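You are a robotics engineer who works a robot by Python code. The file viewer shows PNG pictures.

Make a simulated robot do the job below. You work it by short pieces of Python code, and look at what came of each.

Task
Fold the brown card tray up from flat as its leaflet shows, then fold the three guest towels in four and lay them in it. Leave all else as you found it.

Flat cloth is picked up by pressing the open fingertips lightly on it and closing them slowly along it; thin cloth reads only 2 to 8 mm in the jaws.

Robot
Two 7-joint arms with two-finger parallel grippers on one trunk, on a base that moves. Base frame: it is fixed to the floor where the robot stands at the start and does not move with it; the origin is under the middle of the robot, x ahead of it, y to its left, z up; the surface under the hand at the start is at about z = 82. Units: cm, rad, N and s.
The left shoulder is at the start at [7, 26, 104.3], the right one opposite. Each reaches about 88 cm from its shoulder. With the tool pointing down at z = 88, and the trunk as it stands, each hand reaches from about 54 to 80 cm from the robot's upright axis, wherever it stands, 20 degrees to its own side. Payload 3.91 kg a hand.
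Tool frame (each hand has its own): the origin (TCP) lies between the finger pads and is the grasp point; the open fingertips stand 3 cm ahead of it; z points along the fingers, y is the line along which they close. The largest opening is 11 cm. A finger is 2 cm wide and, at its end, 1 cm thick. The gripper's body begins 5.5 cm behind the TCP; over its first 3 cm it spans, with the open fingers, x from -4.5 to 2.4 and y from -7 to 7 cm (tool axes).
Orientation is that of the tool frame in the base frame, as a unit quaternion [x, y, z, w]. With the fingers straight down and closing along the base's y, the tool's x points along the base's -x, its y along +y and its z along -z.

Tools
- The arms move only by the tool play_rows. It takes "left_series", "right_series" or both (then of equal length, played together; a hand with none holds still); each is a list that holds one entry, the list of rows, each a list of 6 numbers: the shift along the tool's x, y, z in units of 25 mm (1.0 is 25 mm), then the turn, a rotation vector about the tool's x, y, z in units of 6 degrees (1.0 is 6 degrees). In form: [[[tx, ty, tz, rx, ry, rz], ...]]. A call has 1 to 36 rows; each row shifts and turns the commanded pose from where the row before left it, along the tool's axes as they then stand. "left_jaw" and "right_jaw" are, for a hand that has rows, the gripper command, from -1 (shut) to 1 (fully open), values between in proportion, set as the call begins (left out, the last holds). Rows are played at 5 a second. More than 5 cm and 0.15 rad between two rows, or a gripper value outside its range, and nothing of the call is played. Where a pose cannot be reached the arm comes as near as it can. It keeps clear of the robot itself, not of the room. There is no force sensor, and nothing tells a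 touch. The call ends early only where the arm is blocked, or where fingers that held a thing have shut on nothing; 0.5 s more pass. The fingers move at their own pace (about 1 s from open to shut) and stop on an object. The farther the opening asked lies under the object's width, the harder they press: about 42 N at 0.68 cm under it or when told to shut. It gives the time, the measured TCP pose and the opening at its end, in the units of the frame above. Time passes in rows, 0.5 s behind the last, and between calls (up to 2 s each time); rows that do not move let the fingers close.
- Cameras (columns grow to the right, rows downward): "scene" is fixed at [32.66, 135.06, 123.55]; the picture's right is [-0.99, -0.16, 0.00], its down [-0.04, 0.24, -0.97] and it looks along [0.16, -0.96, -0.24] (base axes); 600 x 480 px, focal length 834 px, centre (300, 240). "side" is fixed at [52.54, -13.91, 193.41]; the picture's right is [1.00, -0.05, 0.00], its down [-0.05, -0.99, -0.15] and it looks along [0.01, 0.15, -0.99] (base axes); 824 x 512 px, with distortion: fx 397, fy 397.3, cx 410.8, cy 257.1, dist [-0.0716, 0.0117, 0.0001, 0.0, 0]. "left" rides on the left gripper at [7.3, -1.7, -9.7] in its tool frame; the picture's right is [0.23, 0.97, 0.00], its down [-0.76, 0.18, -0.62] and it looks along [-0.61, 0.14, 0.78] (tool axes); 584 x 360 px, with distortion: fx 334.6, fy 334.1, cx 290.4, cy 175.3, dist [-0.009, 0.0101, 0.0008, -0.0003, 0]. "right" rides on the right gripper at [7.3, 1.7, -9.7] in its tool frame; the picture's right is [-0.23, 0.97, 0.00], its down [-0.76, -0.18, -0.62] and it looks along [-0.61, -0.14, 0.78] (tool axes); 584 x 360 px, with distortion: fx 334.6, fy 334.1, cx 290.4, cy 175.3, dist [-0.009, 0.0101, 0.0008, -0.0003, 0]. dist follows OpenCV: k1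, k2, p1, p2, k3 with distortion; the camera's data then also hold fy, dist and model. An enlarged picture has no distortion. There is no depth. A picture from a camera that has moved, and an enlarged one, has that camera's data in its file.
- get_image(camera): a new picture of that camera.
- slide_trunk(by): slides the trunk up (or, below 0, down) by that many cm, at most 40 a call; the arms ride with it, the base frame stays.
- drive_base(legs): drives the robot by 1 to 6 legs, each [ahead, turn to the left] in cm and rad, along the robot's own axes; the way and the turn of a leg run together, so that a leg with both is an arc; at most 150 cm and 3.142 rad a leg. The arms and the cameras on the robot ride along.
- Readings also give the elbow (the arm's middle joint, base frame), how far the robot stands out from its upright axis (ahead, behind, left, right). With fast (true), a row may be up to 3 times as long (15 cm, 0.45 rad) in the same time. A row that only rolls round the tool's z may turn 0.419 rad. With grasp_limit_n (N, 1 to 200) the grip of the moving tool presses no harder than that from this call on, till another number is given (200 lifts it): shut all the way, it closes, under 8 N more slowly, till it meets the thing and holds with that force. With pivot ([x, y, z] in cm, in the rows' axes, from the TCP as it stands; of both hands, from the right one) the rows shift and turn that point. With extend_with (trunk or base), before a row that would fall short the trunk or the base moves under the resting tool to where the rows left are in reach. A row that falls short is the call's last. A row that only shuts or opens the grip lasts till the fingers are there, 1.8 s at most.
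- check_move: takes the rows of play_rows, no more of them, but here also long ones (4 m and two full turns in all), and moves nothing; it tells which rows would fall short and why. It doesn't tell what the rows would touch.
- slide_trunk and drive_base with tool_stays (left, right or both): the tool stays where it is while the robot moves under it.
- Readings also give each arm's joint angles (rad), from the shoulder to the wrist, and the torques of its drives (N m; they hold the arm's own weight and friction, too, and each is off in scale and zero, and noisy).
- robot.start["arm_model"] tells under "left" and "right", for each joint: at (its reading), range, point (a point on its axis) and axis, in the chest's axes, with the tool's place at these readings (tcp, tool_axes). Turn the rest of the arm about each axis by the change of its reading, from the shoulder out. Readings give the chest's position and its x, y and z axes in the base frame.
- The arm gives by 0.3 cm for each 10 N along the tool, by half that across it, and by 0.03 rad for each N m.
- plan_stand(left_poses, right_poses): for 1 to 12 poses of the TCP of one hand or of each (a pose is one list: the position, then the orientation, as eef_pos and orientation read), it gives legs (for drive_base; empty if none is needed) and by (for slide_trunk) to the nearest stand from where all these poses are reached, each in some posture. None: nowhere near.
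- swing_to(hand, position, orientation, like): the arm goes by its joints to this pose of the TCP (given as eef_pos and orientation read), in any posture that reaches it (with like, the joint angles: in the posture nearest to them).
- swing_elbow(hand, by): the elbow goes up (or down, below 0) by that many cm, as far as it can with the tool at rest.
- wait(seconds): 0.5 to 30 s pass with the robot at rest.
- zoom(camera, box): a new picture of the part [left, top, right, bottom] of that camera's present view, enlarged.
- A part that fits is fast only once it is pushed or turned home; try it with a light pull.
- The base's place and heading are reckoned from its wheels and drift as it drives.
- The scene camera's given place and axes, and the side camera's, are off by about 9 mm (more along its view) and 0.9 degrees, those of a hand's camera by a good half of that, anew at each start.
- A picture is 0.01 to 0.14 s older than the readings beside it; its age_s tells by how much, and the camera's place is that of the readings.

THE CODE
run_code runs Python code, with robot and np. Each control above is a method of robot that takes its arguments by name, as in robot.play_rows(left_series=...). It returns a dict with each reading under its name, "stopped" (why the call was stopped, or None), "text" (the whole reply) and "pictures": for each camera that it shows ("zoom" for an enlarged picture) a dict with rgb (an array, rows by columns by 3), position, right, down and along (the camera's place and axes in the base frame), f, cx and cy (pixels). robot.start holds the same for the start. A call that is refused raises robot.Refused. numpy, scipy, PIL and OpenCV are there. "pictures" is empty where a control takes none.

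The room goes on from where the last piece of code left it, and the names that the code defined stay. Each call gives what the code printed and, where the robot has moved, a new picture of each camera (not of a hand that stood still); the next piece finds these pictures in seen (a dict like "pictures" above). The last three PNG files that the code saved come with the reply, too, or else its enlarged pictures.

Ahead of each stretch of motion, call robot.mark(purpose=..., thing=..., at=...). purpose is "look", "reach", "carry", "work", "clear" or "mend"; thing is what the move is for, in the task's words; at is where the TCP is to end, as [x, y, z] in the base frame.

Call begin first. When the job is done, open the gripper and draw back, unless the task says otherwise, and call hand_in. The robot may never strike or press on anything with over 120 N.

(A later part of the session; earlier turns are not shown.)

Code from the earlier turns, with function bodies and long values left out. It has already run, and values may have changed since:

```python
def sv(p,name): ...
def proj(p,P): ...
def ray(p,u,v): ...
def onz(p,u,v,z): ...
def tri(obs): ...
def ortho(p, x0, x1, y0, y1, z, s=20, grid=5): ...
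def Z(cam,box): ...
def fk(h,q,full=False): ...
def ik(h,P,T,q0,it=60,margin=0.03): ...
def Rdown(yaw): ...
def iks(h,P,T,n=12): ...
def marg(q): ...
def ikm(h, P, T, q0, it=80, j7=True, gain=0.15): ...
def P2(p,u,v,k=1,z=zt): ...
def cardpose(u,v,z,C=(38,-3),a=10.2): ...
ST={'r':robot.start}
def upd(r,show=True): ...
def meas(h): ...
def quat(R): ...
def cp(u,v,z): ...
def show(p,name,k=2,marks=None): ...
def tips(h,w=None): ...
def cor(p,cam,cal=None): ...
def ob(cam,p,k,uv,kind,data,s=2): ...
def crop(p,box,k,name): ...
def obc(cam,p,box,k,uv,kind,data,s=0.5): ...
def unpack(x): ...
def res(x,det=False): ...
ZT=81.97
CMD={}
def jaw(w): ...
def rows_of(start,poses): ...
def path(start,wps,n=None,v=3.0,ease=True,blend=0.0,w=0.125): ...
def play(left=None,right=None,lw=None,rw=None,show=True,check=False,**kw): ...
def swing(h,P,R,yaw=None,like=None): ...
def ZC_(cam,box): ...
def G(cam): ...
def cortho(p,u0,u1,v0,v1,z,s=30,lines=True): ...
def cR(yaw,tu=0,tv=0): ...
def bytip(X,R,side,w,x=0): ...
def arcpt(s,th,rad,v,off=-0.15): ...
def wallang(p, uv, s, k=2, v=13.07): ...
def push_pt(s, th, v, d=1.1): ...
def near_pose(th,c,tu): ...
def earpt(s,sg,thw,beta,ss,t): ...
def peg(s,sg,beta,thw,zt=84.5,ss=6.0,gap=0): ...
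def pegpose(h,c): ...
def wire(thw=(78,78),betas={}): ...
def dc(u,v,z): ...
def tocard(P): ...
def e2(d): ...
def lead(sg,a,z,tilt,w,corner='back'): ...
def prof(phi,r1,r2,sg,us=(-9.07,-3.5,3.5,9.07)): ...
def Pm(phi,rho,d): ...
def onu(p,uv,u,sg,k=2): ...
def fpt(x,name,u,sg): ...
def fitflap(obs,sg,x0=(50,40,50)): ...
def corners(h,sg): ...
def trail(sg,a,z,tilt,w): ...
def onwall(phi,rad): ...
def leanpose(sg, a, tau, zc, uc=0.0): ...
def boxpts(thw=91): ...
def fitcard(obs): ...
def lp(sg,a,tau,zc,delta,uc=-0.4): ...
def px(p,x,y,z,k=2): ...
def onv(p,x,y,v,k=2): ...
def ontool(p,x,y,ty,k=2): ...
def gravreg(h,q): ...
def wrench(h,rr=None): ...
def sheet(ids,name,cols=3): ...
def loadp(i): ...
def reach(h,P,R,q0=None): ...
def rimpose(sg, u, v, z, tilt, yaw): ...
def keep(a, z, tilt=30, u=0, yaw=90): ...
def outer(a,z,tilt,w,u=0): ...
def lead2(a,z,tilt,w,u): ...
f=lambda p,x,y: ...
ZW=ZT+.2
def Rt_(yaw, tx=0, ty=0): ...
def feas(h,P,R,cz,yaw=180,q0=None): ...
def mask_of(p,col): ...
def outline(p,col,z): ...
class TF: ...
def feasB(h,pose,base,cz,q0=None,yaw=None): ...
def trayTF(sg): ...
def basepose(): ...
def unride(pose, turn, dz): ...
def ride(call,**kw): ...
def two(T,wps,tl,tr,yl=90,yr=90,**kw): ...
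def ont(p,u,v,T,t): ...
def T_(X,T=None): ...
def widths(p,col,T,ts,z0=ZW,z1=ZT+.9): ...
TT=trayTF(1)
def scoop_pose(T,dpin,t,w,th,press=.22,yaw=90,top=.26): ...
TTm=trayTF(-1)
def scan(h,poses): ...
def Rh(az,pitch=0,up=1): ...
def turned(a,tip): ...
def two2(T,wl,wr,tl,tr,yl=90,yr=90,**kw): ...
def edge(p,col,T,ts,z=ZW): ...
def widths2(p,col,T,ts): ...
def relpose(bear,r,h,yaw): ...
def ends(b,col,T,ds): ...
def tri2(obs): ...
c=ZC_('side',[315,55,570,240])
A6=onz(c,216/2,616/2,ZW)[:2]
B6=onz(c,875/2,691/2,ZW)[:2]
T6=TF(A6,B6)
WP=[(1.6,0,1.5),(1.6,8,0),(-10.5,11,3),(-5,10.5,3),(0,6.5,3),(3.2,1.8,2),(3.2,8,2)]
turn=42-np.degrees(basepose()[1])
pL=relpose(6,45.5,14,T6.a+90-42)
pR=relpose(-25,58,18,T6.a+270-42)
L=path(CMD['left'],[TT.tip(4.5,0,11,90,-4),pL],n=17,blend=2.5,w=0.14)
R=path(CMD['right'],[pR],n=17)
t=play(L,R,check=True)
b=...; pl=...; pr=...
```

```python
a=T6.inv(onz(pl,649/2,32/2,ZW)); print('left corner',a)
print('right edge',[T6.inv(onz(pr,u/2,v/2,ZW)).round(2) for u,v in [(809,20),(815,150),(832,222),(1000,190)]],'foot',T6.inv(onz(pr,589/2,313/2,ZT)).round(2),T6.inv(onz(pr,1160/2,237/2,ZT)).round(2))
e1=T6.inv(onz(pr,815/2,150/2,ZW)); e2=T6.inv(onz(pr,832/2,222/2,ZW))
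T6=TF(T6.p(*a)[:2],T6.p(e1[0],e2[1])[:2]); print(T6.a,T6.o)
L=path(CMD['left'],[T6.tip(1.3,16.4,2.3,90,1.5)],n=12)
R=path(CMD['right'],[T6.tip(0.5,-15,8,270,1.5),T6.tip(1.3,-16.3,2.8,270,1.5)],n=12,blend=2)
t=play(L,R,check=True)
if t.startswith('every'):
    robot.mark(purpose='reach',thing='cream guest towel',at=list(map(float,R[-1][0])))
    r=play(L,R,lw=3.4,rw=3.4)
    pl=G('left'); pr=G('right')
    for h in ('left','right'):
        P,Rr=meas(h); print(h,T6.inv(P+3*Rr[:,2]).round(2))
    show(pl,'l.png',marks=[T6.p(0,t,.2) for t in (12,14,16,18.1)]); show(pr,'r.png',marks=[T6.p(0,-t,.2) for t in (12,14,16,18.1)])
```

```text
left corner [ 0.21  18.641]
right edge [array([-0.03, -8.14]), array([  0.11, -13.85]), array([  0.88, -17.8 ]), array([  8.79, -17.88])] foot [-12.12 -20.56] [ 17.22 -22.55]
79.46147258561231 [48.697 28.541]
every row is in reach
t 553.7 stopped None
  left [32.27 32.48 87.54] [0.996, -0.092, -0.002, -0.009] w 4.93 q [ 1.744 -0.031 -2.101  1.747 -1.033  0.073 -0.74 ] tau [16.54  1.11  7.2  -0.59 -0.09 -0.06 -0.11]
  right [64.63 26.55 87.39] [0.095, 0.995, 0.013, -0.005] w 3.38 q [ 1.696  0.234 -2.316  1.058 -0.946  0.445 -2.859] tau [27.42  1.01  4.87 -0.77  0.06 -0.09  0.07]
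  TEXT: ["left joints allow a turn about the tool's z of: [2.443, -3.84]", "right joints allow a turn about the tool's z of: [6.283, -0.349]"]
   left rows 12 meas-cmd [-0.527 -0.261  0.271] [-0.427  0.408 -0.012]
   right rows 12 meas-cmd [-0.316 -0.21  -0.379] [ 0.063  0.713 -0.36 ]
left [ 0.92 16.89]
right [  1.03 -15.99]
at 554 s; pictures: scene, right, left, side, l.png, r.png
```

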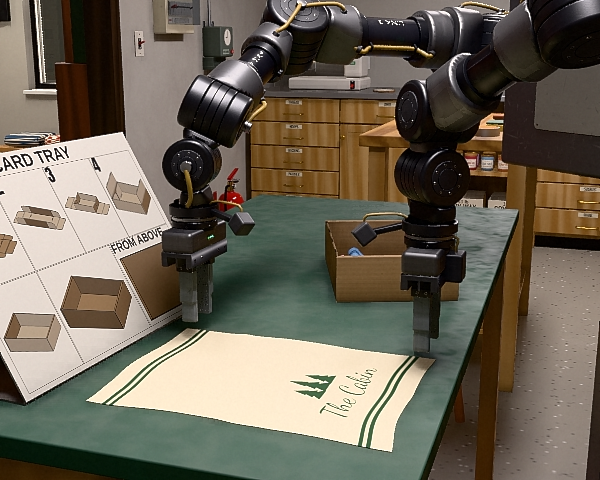

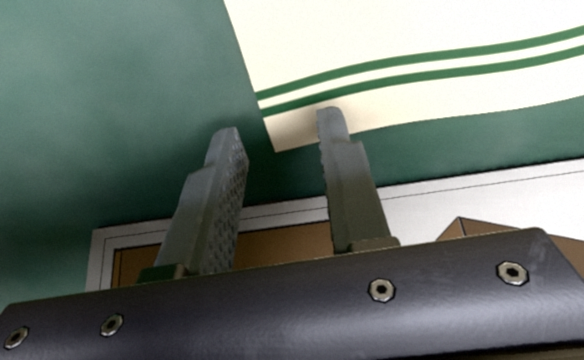

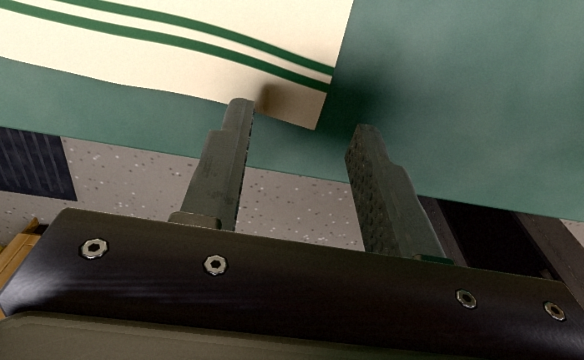

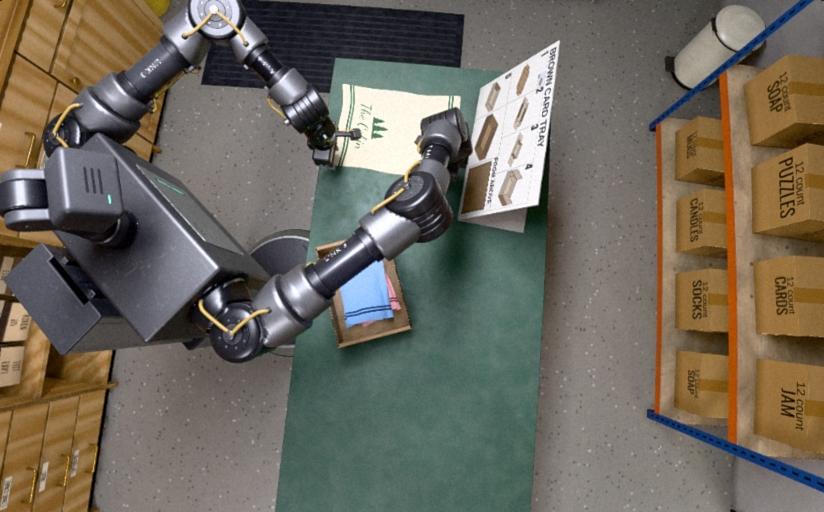

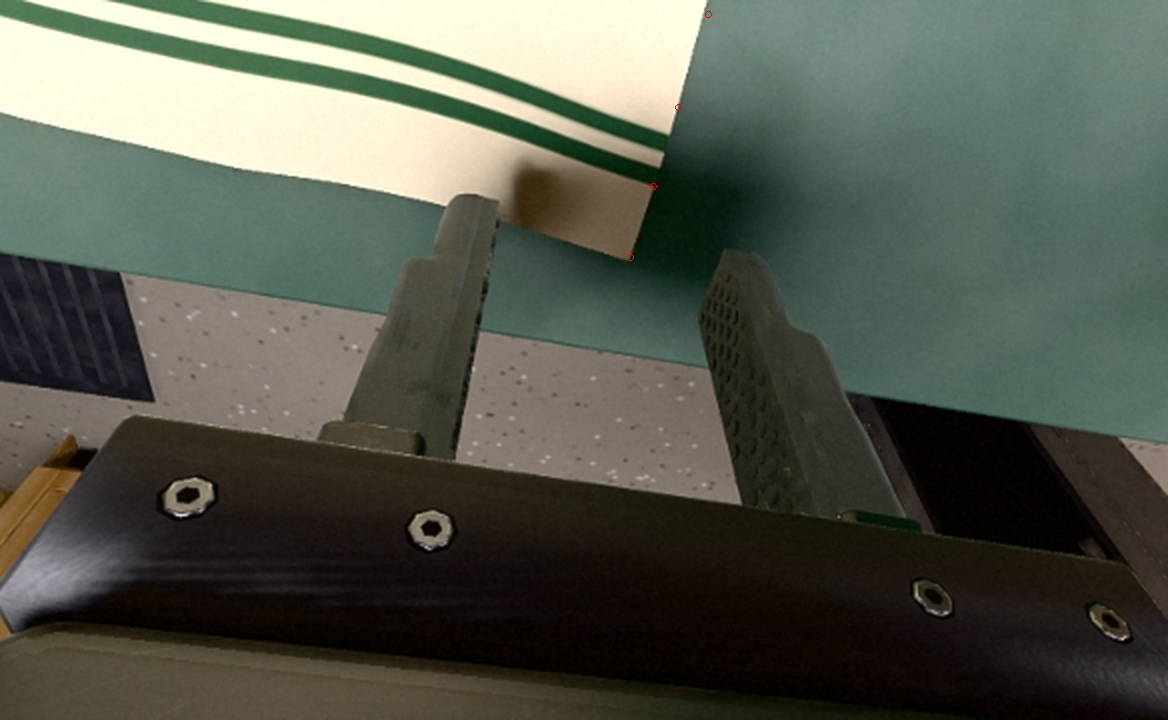

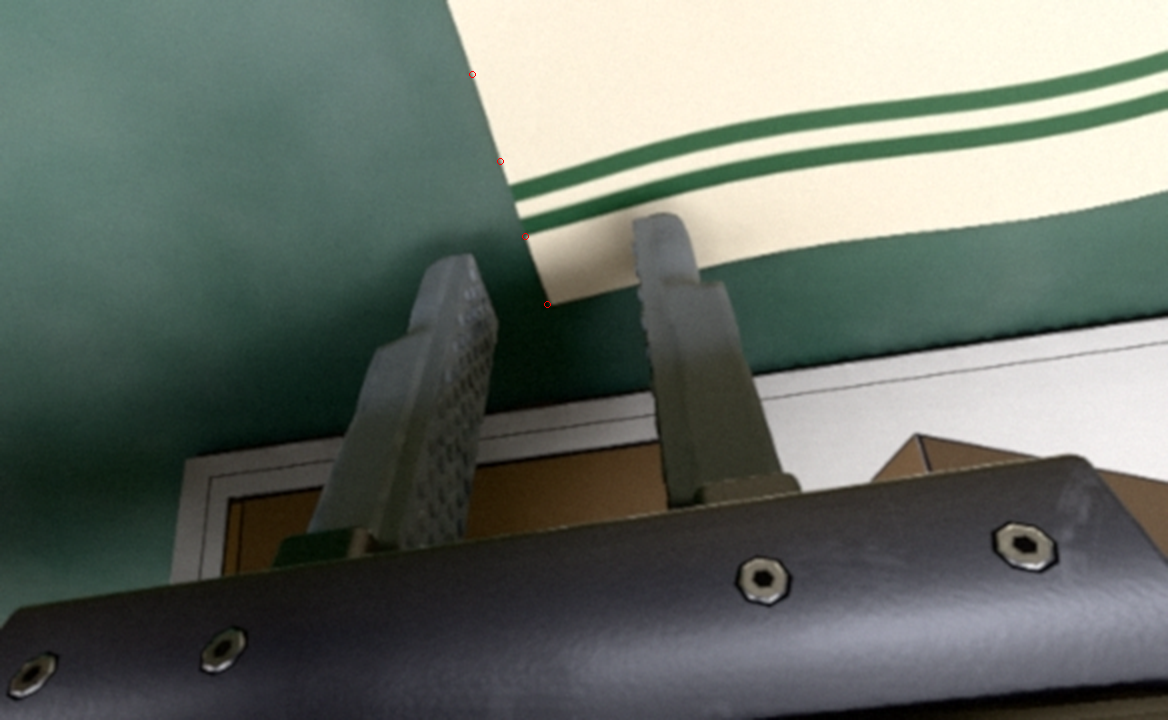

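```python
L=path(CMD['left'],[T6.tip(1.83,16.1,0.6,90,2.0)],n=5)
R=path(CMD['right'],[T6.tip(1.75,-16.8,1.2,270,1.5)],n=5)
r=play(L,R,lw=3.4)
if abs(r['left_width']-3.4)<0.25:
    r=play([T6.tip(1.83,16.1,h,90,2.0) for h in (0.1,-0.22,-0.36)],[T6.tip(1.75,-16.8,h,270,1.5) for h in (0.7,0.4,0.28)])
    r=play([CMD['left']],[CMD['right']],lw=0,rw=0)
pl=G('left'); pr=G('right'); show(pl,'l.png'); show(pr,'r.png')
```

```text
t 555.9 stopped None
  left [32.64 32.9  85.84] [0.996, -0.092, 0.0, -0.015] w 3.44 q [ 1.721 -0.047 -2.142  1.714 -1.004  0.052 -0.757] tau [16.55  1.32  7.04  0.04 -0.03 -0.16 -0.03]
  right [65.15 26.83 85.74] [0.095, 0.995, 0.013, -0.005] w 3.38 q [ 1.658  0.211 -2.335  0.991 -0.925  0.464 -2.878] tau [27.31  0.87  4.62 -0.73  0.12 -0.08  0.03]
  TEXT: ["left joints allow a turn about the tool's z of: [2.443, -3.84]", "right joints allow a turn about the tool's z of: [6.283, -0.175]"]
   left rows 5 meas-cmd [-0.544 -0.281  0.272] [-0.255  0.208 -0.014]
   right rows 5 meas-cmd [-0.369 -0.281 -0.429] [ 0.063  0.713 -0.36 ]
t 556.9 stopped None
  left [32.63 32.92 85.1 ] [0.996, -0.092, 0.002, -0.016] w 3.44 q [ 1.705 -0.051 -2.15   1.702 -0.997  0.037 -0.764] tau [15.06  1.03  5.66  0.25 -0.14  0.08 -0.01]
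  right [65.18 26.83 85.09] [0.095, 0.995, 0.015, -0.005] w 3.38 q [ 1.642  0.206 -2.339  0.974 -0.915  0.463 -2.882] tau [25.13  1.7   4.18 -0.21  0.17 -0.16  0.11]
  TEXT: ["left joints allow a turn about the tool's z of: [2.443, -3.84]", "right joints allow a turn about the tool's z of: [6.283, -0.175]"]
   left rows 3 meas-cmd [-0.554 -0.261  0.492] [-0.162 -0.03  -0.017]
   right rows 3 meas-cmd [-0.339 -0.281 -0.159] [ 0.291  0.692 -0.36 ]
t 559.5 stopped None
  left [32.67 32.94 85.15] [0.996, -0.092, -0.001, -0.018] w 0.28 q [ 1.705 -0.056 -2.149  1.695 -1.005  0.045 -0.763] tau [13.83  0.27  5.64  0.07  0.34  0.14 -0.09]
  right [65.15 26.88 85.14] [0.095, 0.995, 0.015, -0.004] w 0.19 q [ 1.644  0.209 -2.335  0.979 -0.913  0.457 -2.88 ] tau [24.43  1.56  3.61  0.   -0.21 -0.02  0.06]
  TEXT: ["left joints allow a turn about the tool's z of: [2.443, -3.84]", "right joints allow a turn about the tool's z of: [6.283, -0.175]"]
   left rows 1 meas-cmd [-0.514 -0.241  0.542] [ 0.098  0.291 -0.011]
   right rows 1 meas-cmd [-0.369 -0.231 -0.109] [ 0.281  0.578 -0.361]
at 560 s; pictures: scene, right, left, side, l.png, r.png
```

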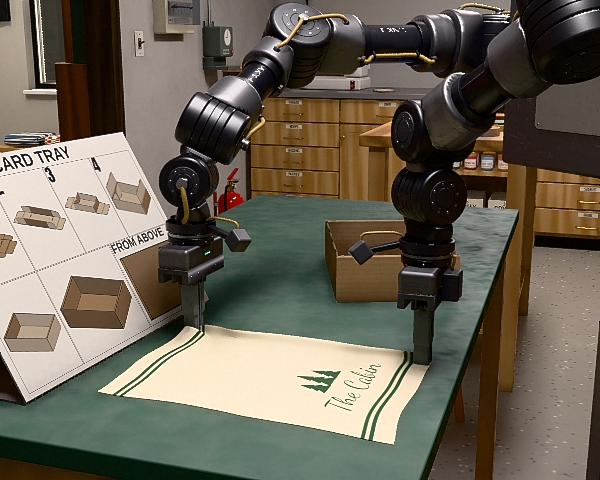

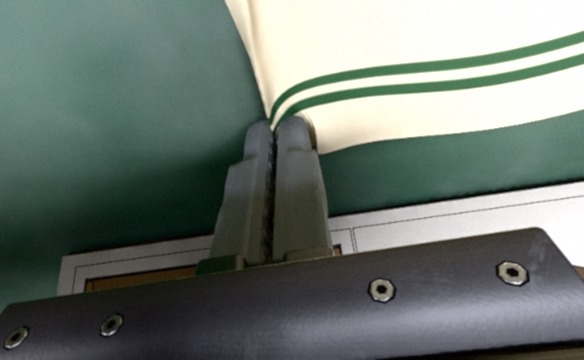

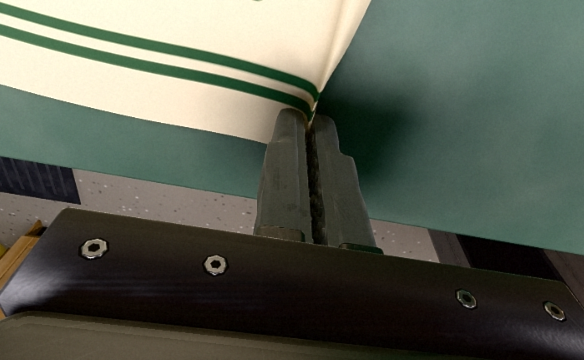

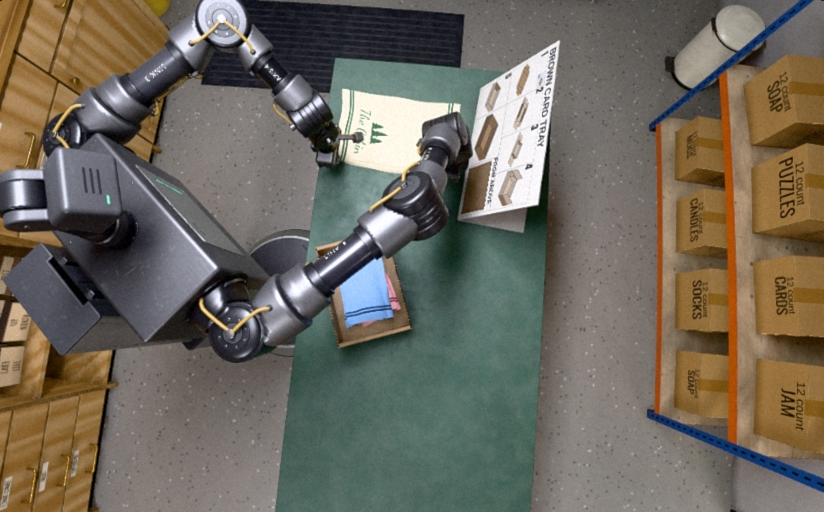

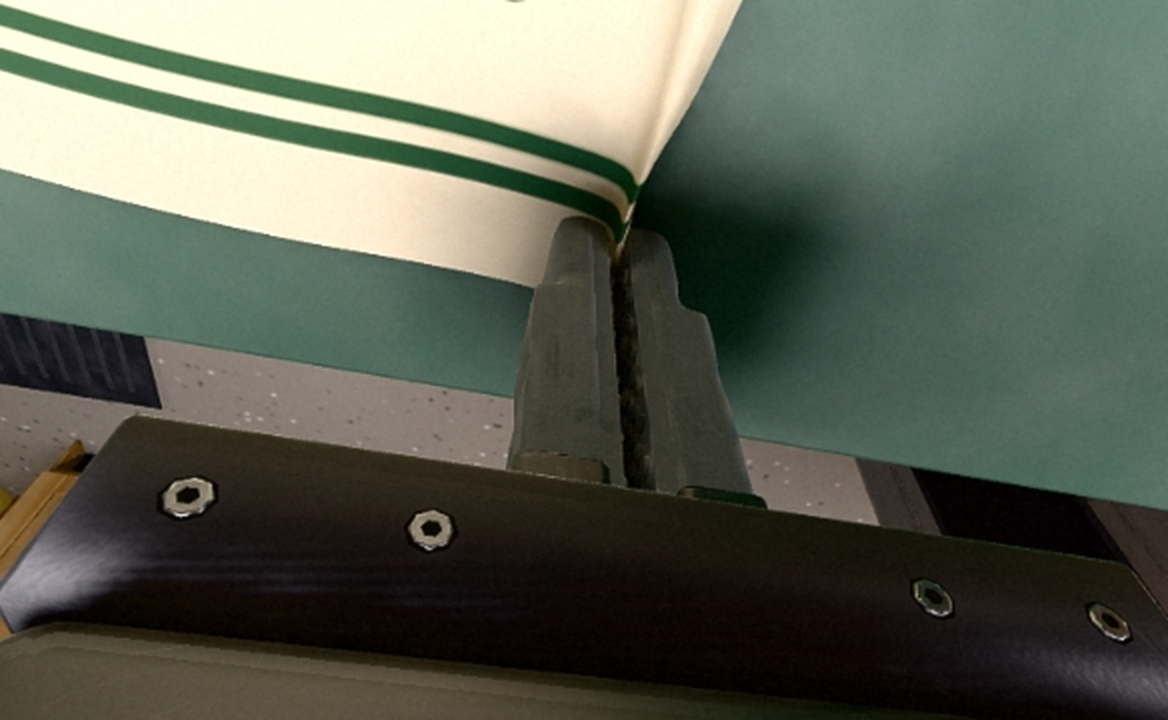

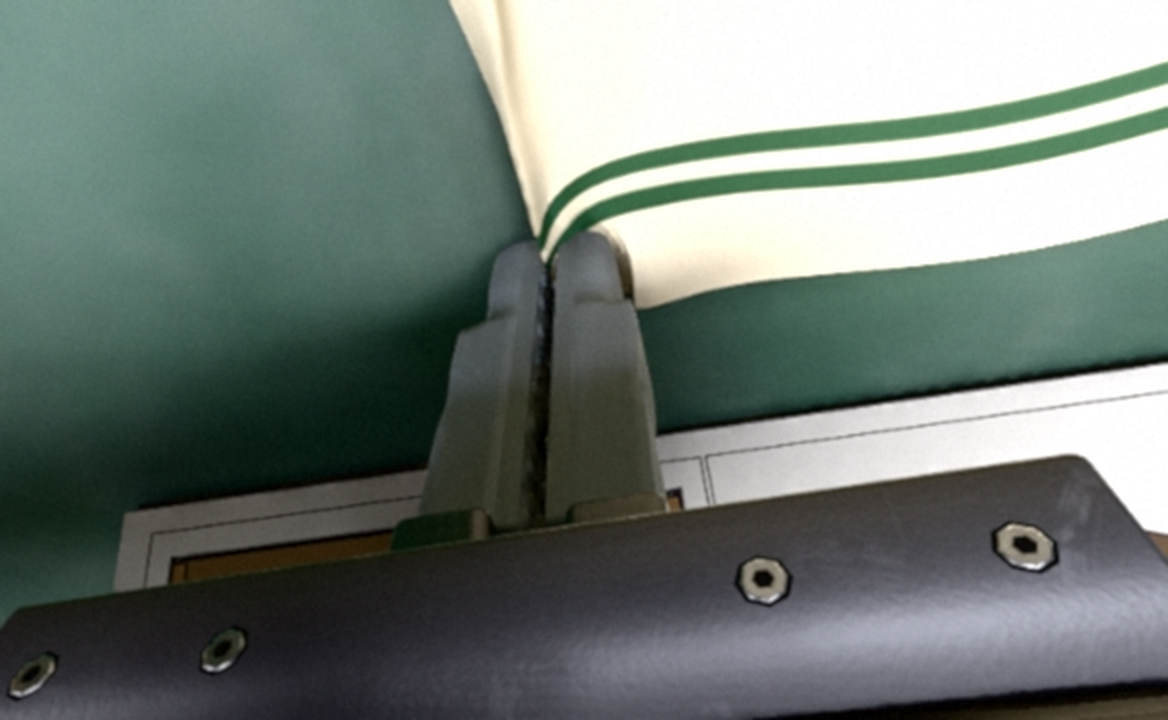

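```python
L=path(CMD['left'],[T6.tip(1.2,16.2,2.2,90,2),T6.tip(-10,16.7,10.7,90,3)],n=13,blend=1.5)
R=path(CMD['right'],[T6.tip(1.1,-16.7,2.9,270,1.5),T6.tip(-10.1,-16.1,11.4,270,3)],n=13,blend=1.5)
t=play(L,R,check=True)
if t.startswith('every'):
    robot.mark(purpose='work',thing='cream guest towel',at=list(map(float,R[-1][0])))
    r=play(L,R)
    pl=G('left'); pr=G('right'); show(pl,'l.png'); show(pr,'r.png')
    s=ZC_('scene',[100,240,480,440]); show(s,'s.png',2)
```

```text
every row is in reach
t 563.2 stopped None
  left [29.88 21.4  95.88] [0.995, -0.093, -0.002, -0.025] w 0.28 q [ 1.916 -0.208 -1.895  1.955 -1.129  0.162 -0.354] tau [13.57  3.67  7.24 -1.27 -0.05 -0.11 -0.08]
  right [62.3  15.23 95.94] [0.097, 0.995, 0.026, -0.005] w 0.19 q [ 1.96   0.595 -2.255  1.667 -1.031  0.271 -2.737] tau [22.49 -1.35  6.75  0.25  0.11 -0.15  0.07]
  TEXT: ["left joints allow a turn about the tool's z of: [2.618, -3.316]", "right joints allow a turn about the tool's z of: [5.76, -0.349]"]
   left rows 13 meas-cmd [-0.541 -0.209  0.214] [-0.074  0.517 -0.128]
   right rows 13 meas-cmd [-0.35  -0.282 -0.426] [ 0.073  0.861 -0.575]
at 563 s; pictures: scene, right, left, side, l.png, r.png, s.png
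```

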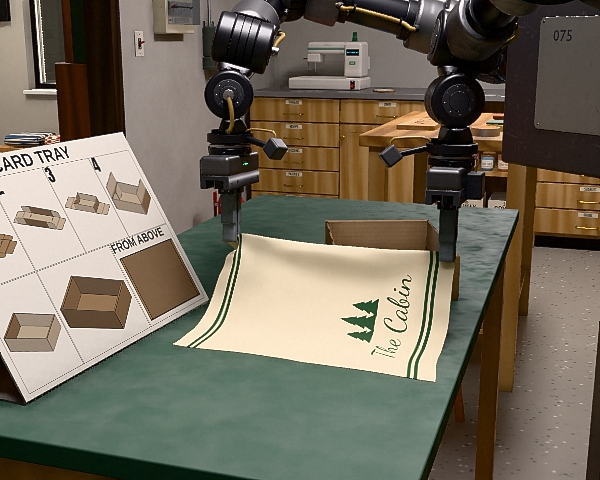

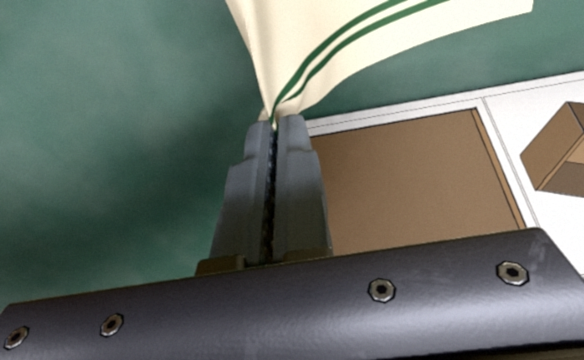

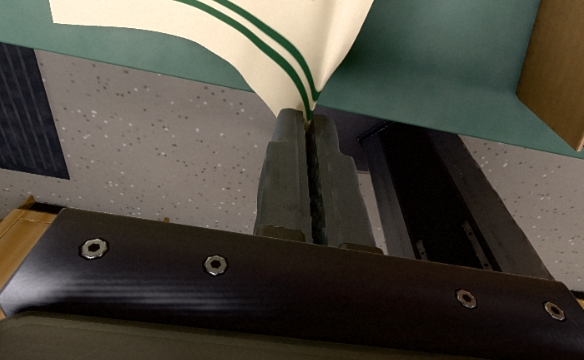

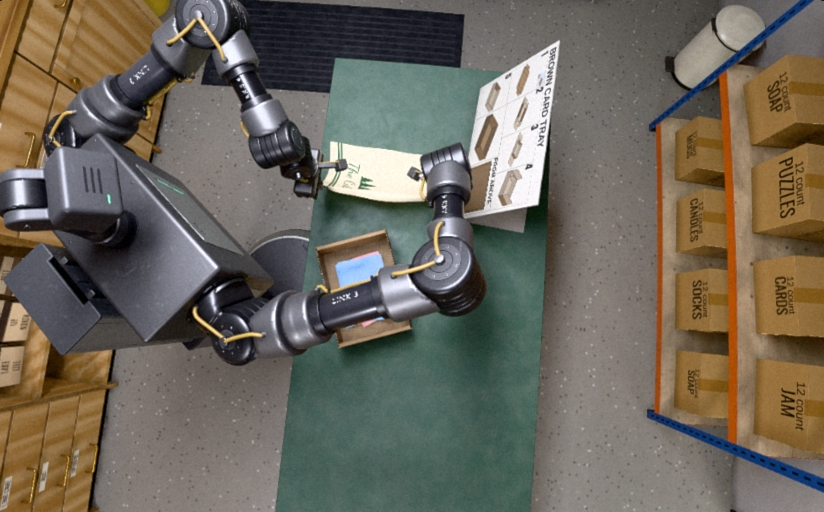

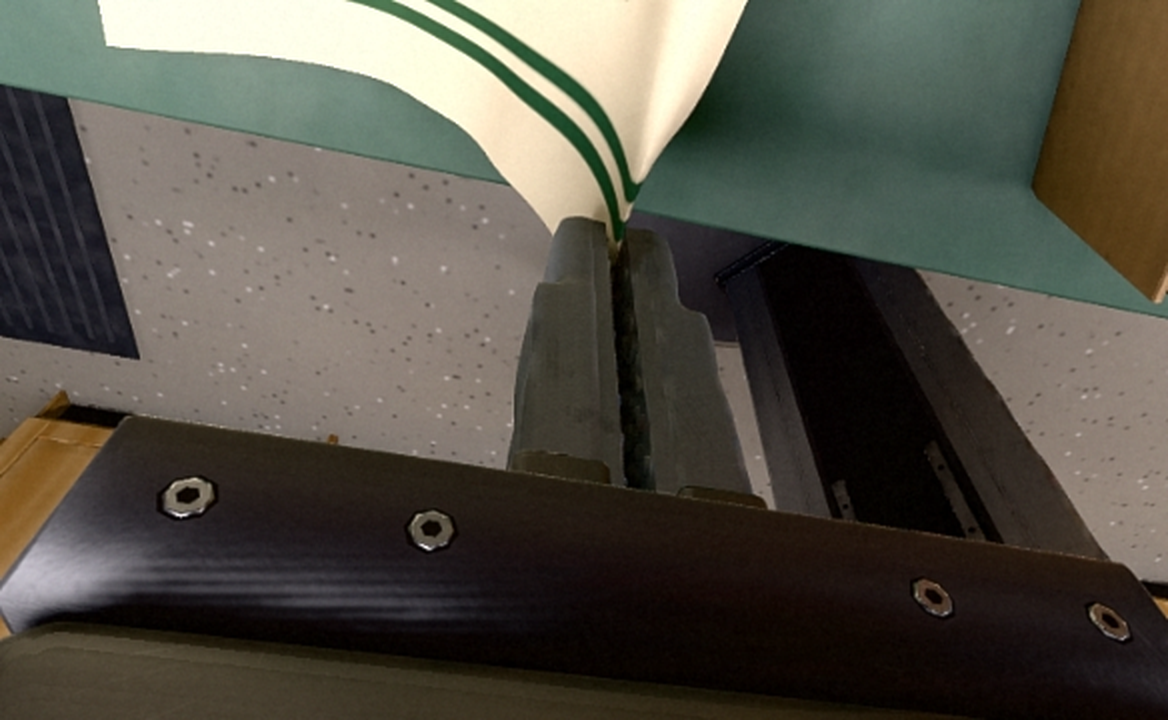

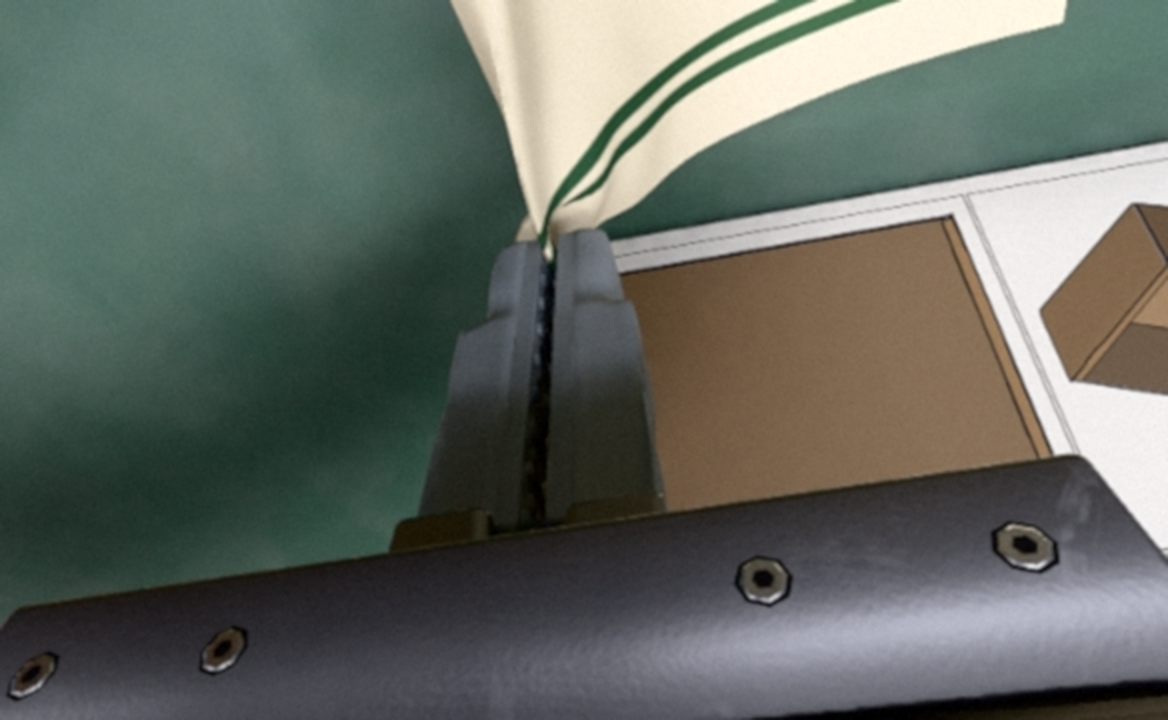

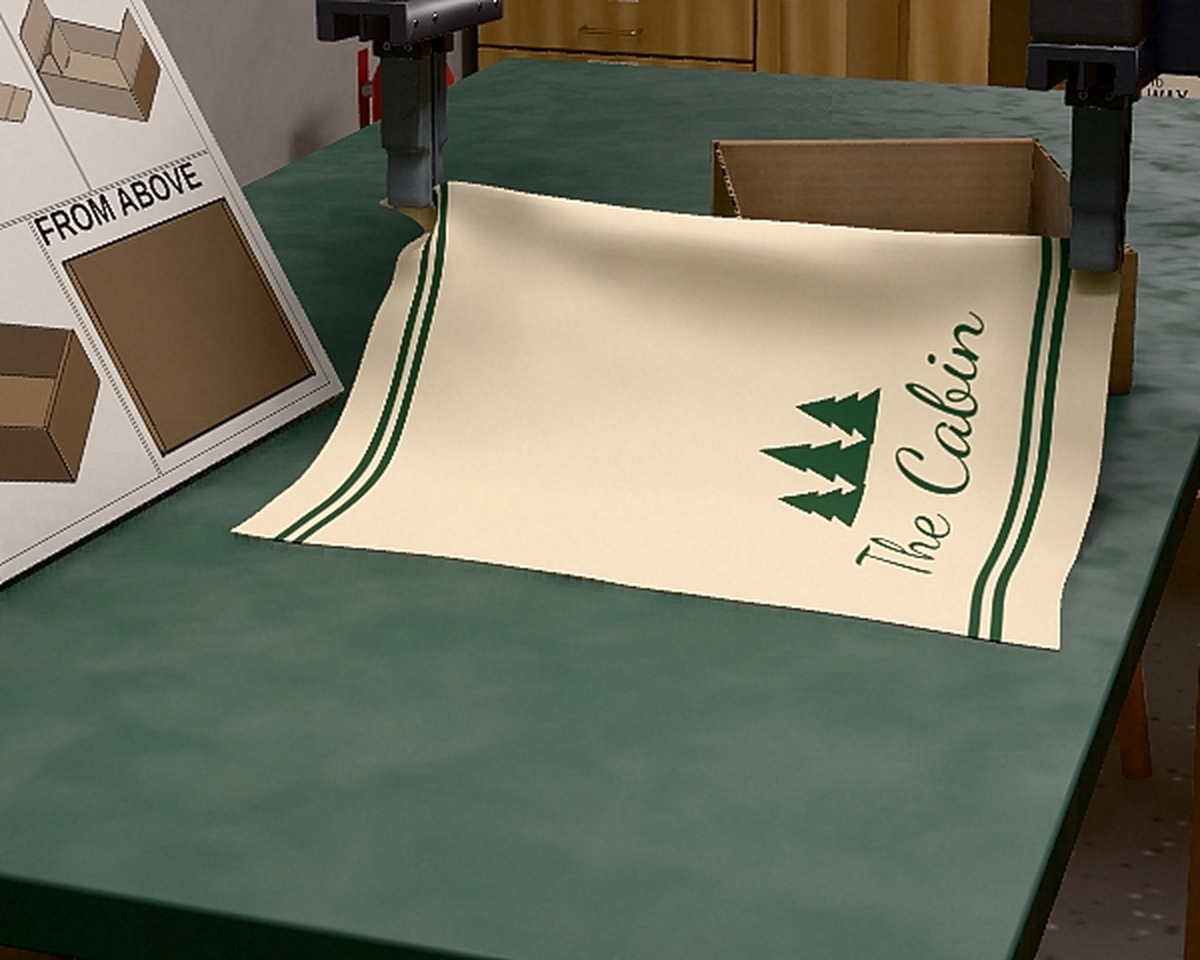

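```python
print(T6.inv(onz(pl,105/2,45/2,ZW)).round(2),T6.inv(onz(pr,1064/2,22/2,ZW)).round(2))
print(T6.inv(onz(s,1059/2,648/2,ZW)).round(2),T6.inv(onz(s,232/2,530/2,ZW)).round(2))
b=ZC_('side',[310,120,480,230]); show(b,'b.png',1)
o=T6.inv(outline(b,'cream',ZW))
print([(t,float(o[abs(o[:,1]-t)<.25,0].max().round(2))) for t in range(-8,19,2) if (abs(o[:,1]-t)<.25).any()])
for h in ('left','right'):
    P,Rr=meas(h); print(h,T6.inv(P+3*Rr[:,2]).round(2))
```

```text
[ 7.19 19.54] [  6.83 -16.93]
[ 6.93 19.04] [  6.26 -17.26]
[(-8, 5.97), (-6, 5.94), (-4, 6.01), (-2, 6.18), (0, 6.32), (2, 6.41), (4, 6.45), (6, 6.41), (8, 6.4), (10, 6.42), (12, 6.53), (14, 6.69), (16, 6.8), (18, 6.98)]
left [-10.31  17.22]
right [-10.45 -15.76]
at 563 s; pictures: b.png
```

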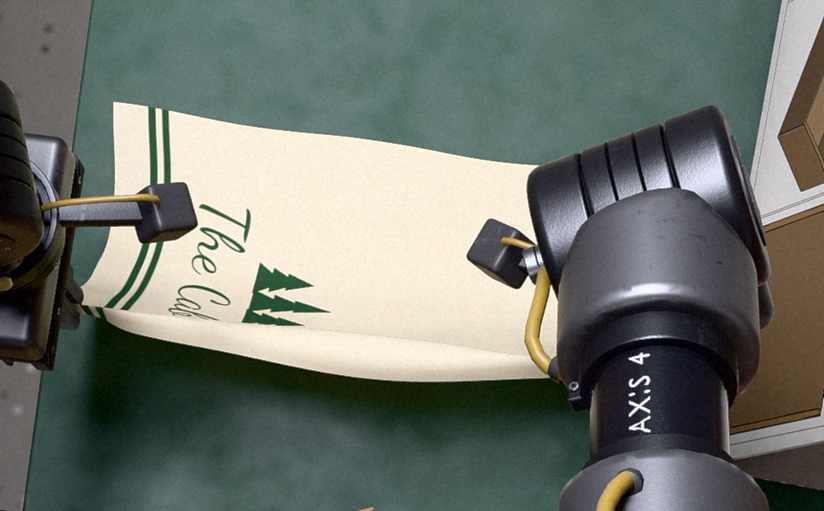

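```python
L=path(CMD['left'],[T6.tip(-4.8,17.0,10.3,90,2),T6.tip(0.5,17.25,6.1,90,1),T6.tip(4.0,17.35,1.35,90,0)],n=14,blend=1.5)
R=path(CMD['right'],[T6.tip(-5.1,-15.9,11.0,270,3),T6.tip(0.2,-15.7,6.8,270,3),T6.tip(3.6,-15.65,2.0,270,2)],n=14,blend=1.5)
t=play(L,R,check=True)
if t.startswith('every'):
    robot.mark(purpose='work',thing='cream guest towel',at=list(map(float,R[-1][0])))
    r=play(L,R)
    pl=G('left'); pr=G('right'); show(pl,'l.png'); show(pr,'r.png')
    s=ZC_('scene',[140,260,480,420]); show(s,'s.png',2)
    b=ZC_('side',[310,120,480,230]); widths2(b,'cream',T6,range(-8,20,4))
```

```text
every row is in reach
t 566.6 stopped None
  left [31.78 35.38 86.54] [0.996, -0.093, -0.004, 0.001] w 0.28 q [ 1.721  0.035 -2.121  1.721 -1.014  0.077 -0.833] tau [16.6   0.86  6.51 -0.42 -0.23  0.06 -0.08]
  right [64.34 28.86 86.53] [0.096, 0.995, 0.017, -0.003] w 0.19 q [ 1.658  0.166 -2.327  0.946 -0.939  0.482 -2.869] tau [28.1   1.7   3.92 -1.5   0.06 -0.45  0.11]
  TEXT: ["left joints allow a turn about the tool's z of: [2.269, -3.84]", "right joints allow a turn about the tool's z of: [6.283, -0.349]"]
   left rows 14 meas-cmd [-0.591 -0.266  0.22 ] [-0.072  0.467 -0.13 ]
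   right rows 14 meas-cmd [-0.382 -0.255 -0.438] [ 0.007  0.537 -0.474]
[(-4, 4.93, 5.92), (0, -0.39, 6.28), (4, -4.83, 6.45), (8, -3.69, 6.44), (12, -5.06, 6.63), (16, -5.4, -1.66)]
at 567 s; pictures: scene, right, left, side, l.png, r.png, s.png
```

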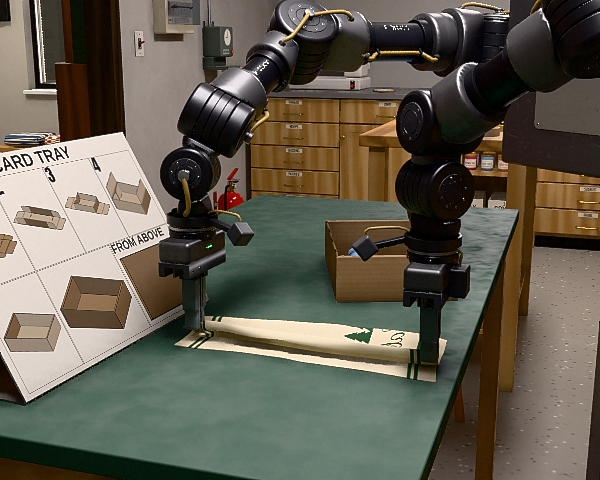

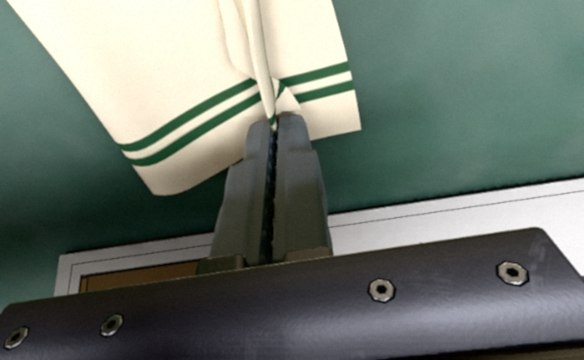

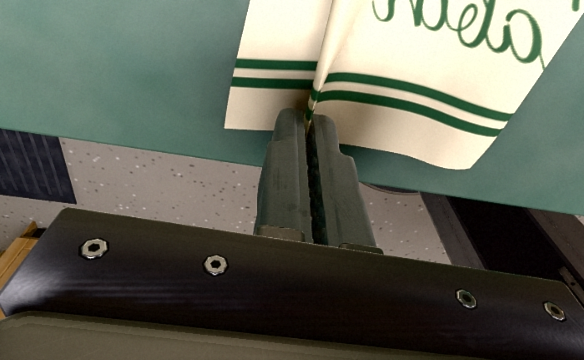

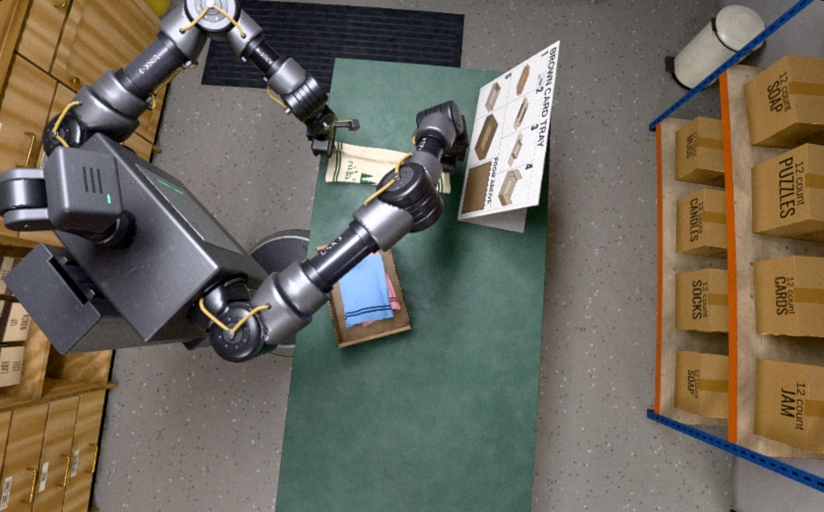

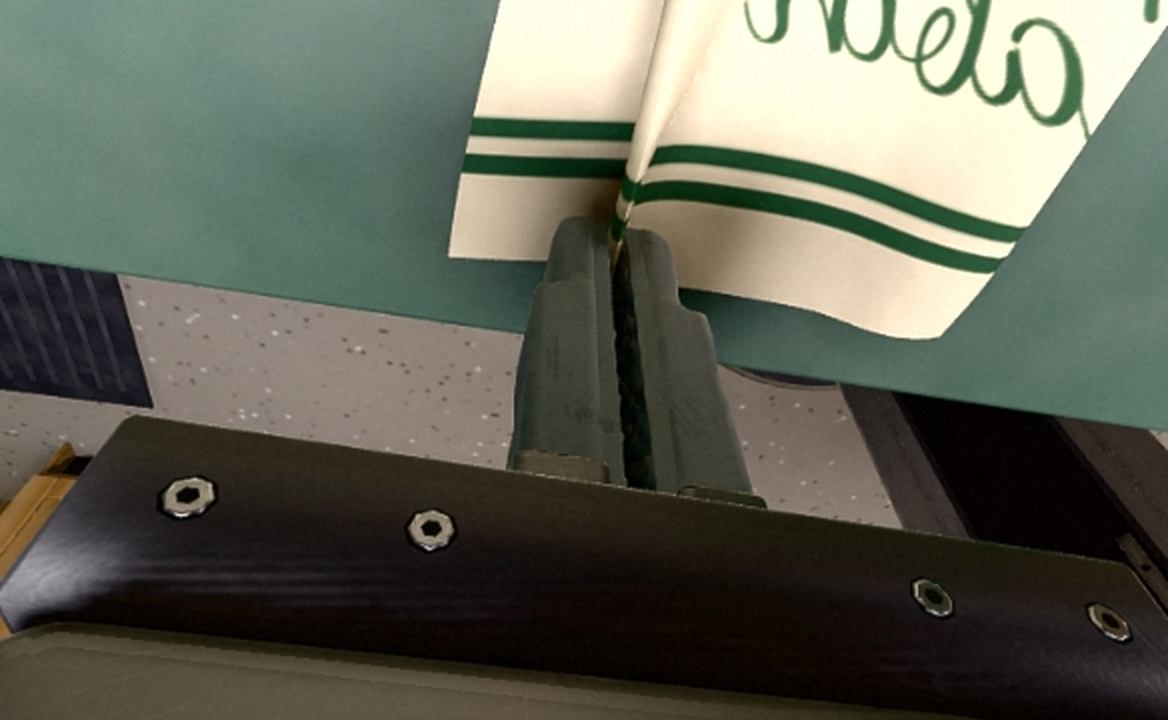

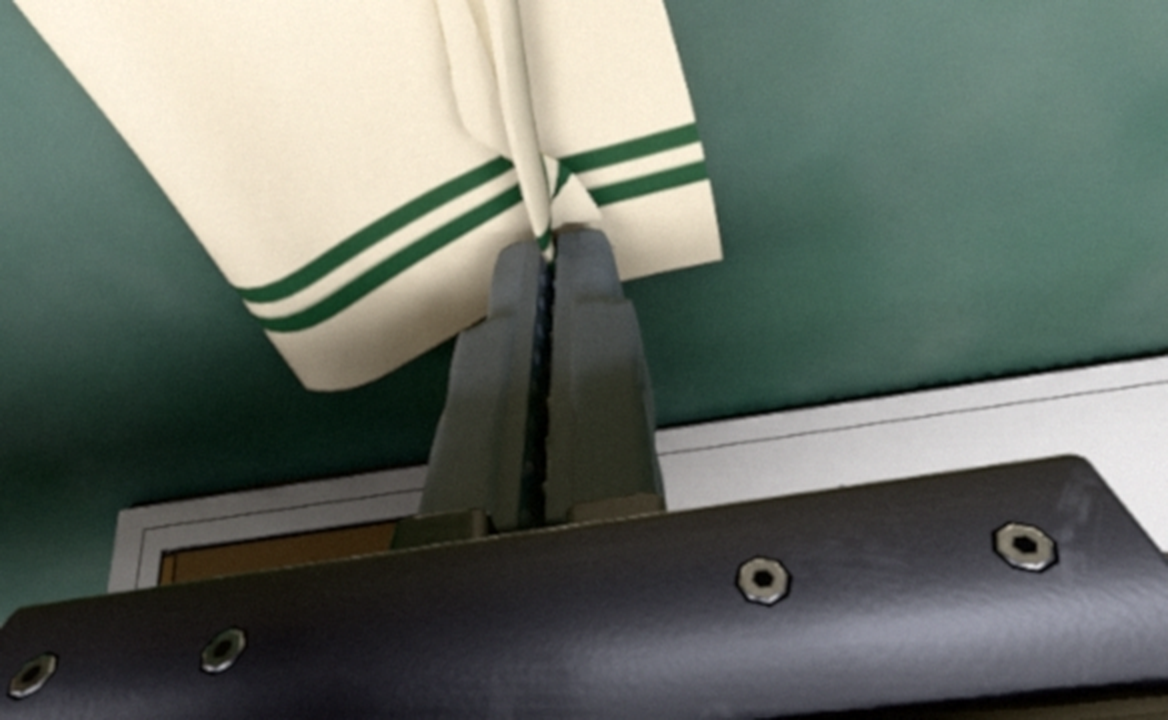

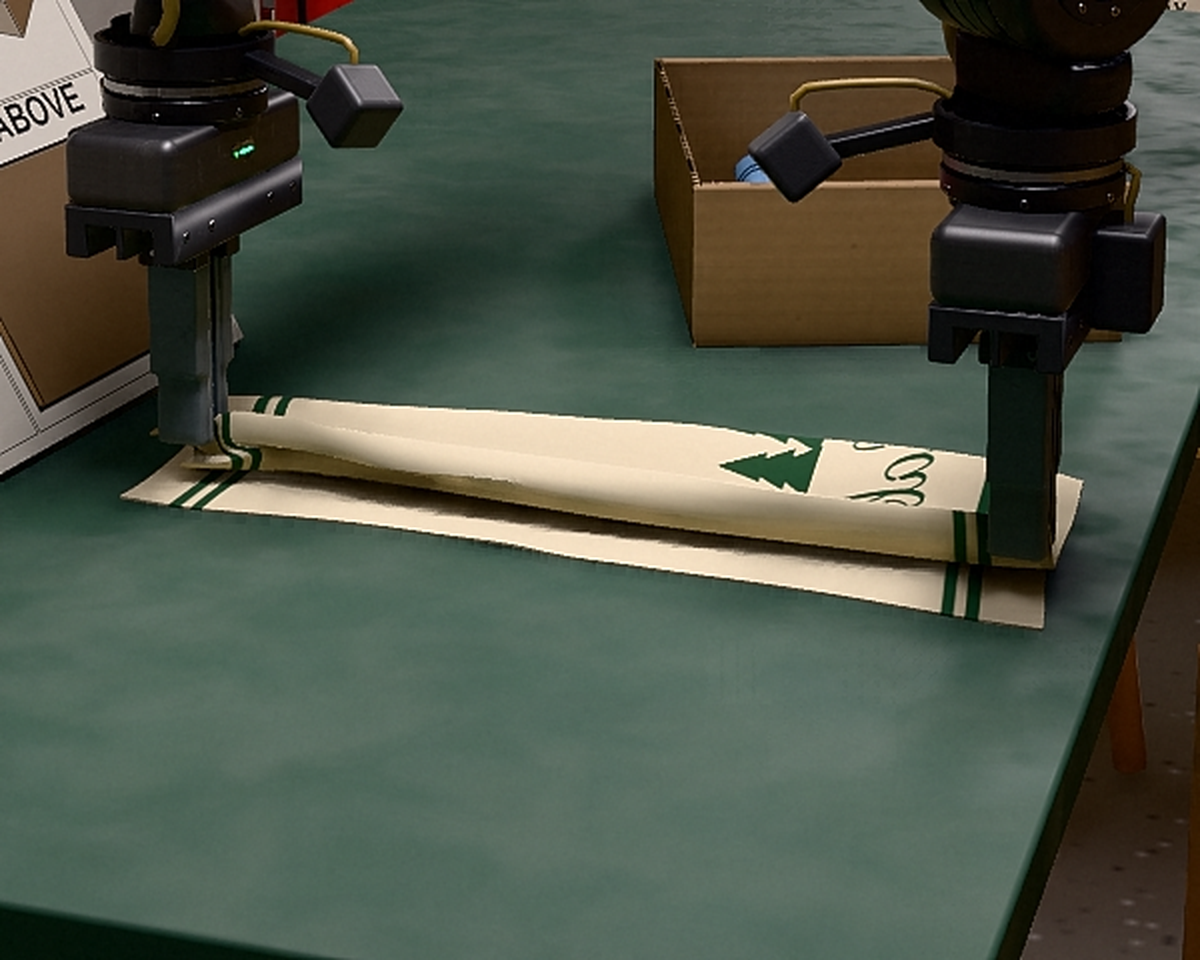

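```python
print([T6.inv(onz(pl,u/2,v/2,ZT+.9)).round(2) for u,v in [(942,335),(1160,35)]],T6.inv(onz(pl,449/2,257/2,ZW)).round(2))
fr=[T6.inv(onz(pr,u/2,v/2,ZT+.9)).round(2) for u,v in [(307,388),(130,150),(15,5)]]; er=T6.inv(onz(pr,722/2,260/2,ZW)).round(2); print(fr,er)
if 11.8<er[0]-fr[1][0]<13.2:
    L=[CMD['left']]*2+path(CMD['left'],[T6.tip(3.5,17,7.5,90,0)],n=5)
    R=[CMD['right']]*2+path(CMD['right'],[T6.tip(3,-14.5,8,270,2)],n=5)
    robot.mark(purpose='clear',thing='cream guest towel',at=list(map(float,R[-1][0])))
    r=play(L,R,lw=9,rw=9)
    pl=G('left'); pr=G('right'); show(pl,'l.png'); show(pr,'r.png')
    s=ZC_('scene',[140,260,480,420]); show(s,'s.png',2)
```

```text
[array([-5.54, 18.61]), array([-5.56, 11.15])] [ 7.24 19.54]
[array([ -4.15, -17.37]), array([ -4.56, -10.69]), array([-4.84, -7.91])] [  6.91 -16.72]
at 567 s; pictures: none, as the robot has not moved
```

```python
import inspect
print(CMD)
b=ZC_('side',[310,120,480,230])
s=G('scene')
```

```text
{'right': (array([64.722, 29.115, 86.968]), array([[-0.983,  0.183,  0.006],
       [ 0.183,  0.983,  0.034],
       [ 0.   ,  0.035, -0.999]])), 'left': (array([32.371, 35.646, 86.32 ]), array([[ 0.983, -0.183,  0.   ],
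       [-0.183, -0.983,  0.   ],
       [-0.   , -0.   , -1.   ]]))}
at 567 s; pictures: 898_zoom.png
```

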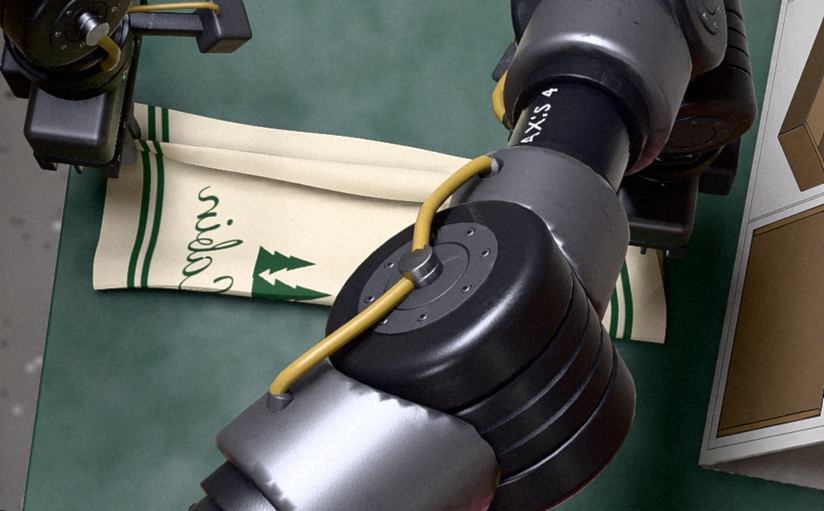

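```python
l=G('left'); r=G('right'); 
show(l,'l.png',2); show(r,'r.png',2)
s=ZC_('scene',[150,250,450,420]); show(s,'s.png',1)
print(T6.inv(np.array([meas('left')[0][:2],meas('right')[0][:2]])))
print(ST['r']['text'][-1500:])
```

```text
[[  3.63   17.883]
 [  3.175 -15.321]]
time: 566.6
left_eef_pos: [31.78, 35.38, 86.54]
left_orientation: [0.996, -0.093, -0.004, 0.001]
left_width: 0.28
left_joint angles: [1.721, 0.035, -2.121, 1.721, -1.014, 0.077, -0.833]
left_joint torques: [16.6, 0.86, 6.51, -0.42, -0.23, 0.06, -0.08]
left_elbow: [16.5, 48.4, 125.4]
right_eef_pos: [64.34, 28.86, 86.53]
right_orientation: [0.096, 0.995, 0.017, -0.003]
right_width: 0.19
right_joint angles: [1.658, 0.166, -2.327, 0.946, -0.939, 0.482, -2.869]
right_joint torques: [28.1, 1.7, 3.92, -1.5, 0.06, -0.45, 0.11]
right_elbow: [53.3, 7.9, 122.5]
left joints allow a turn about the tool's z of: [2.269, -3.84]
right joints allow a turn about the tool's z of: [6.283, -0.349]
trunk travel left (down, up): [-72.2, 21.8]
robot x, y, heading: [-0.06, -0.41, 0.733]
stands out: [73.0, 28.0, 33.0, 38.0]
chest position: [0.03, 0.02, 121.32]
chest axes: [[0.7396, 0.673, -0.0002], [-0.673, 0.7396, -0.0001], [0.0001, 0.0003, 1.0]]
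at 567 s; pictures: l.png, r.png, s.png
```

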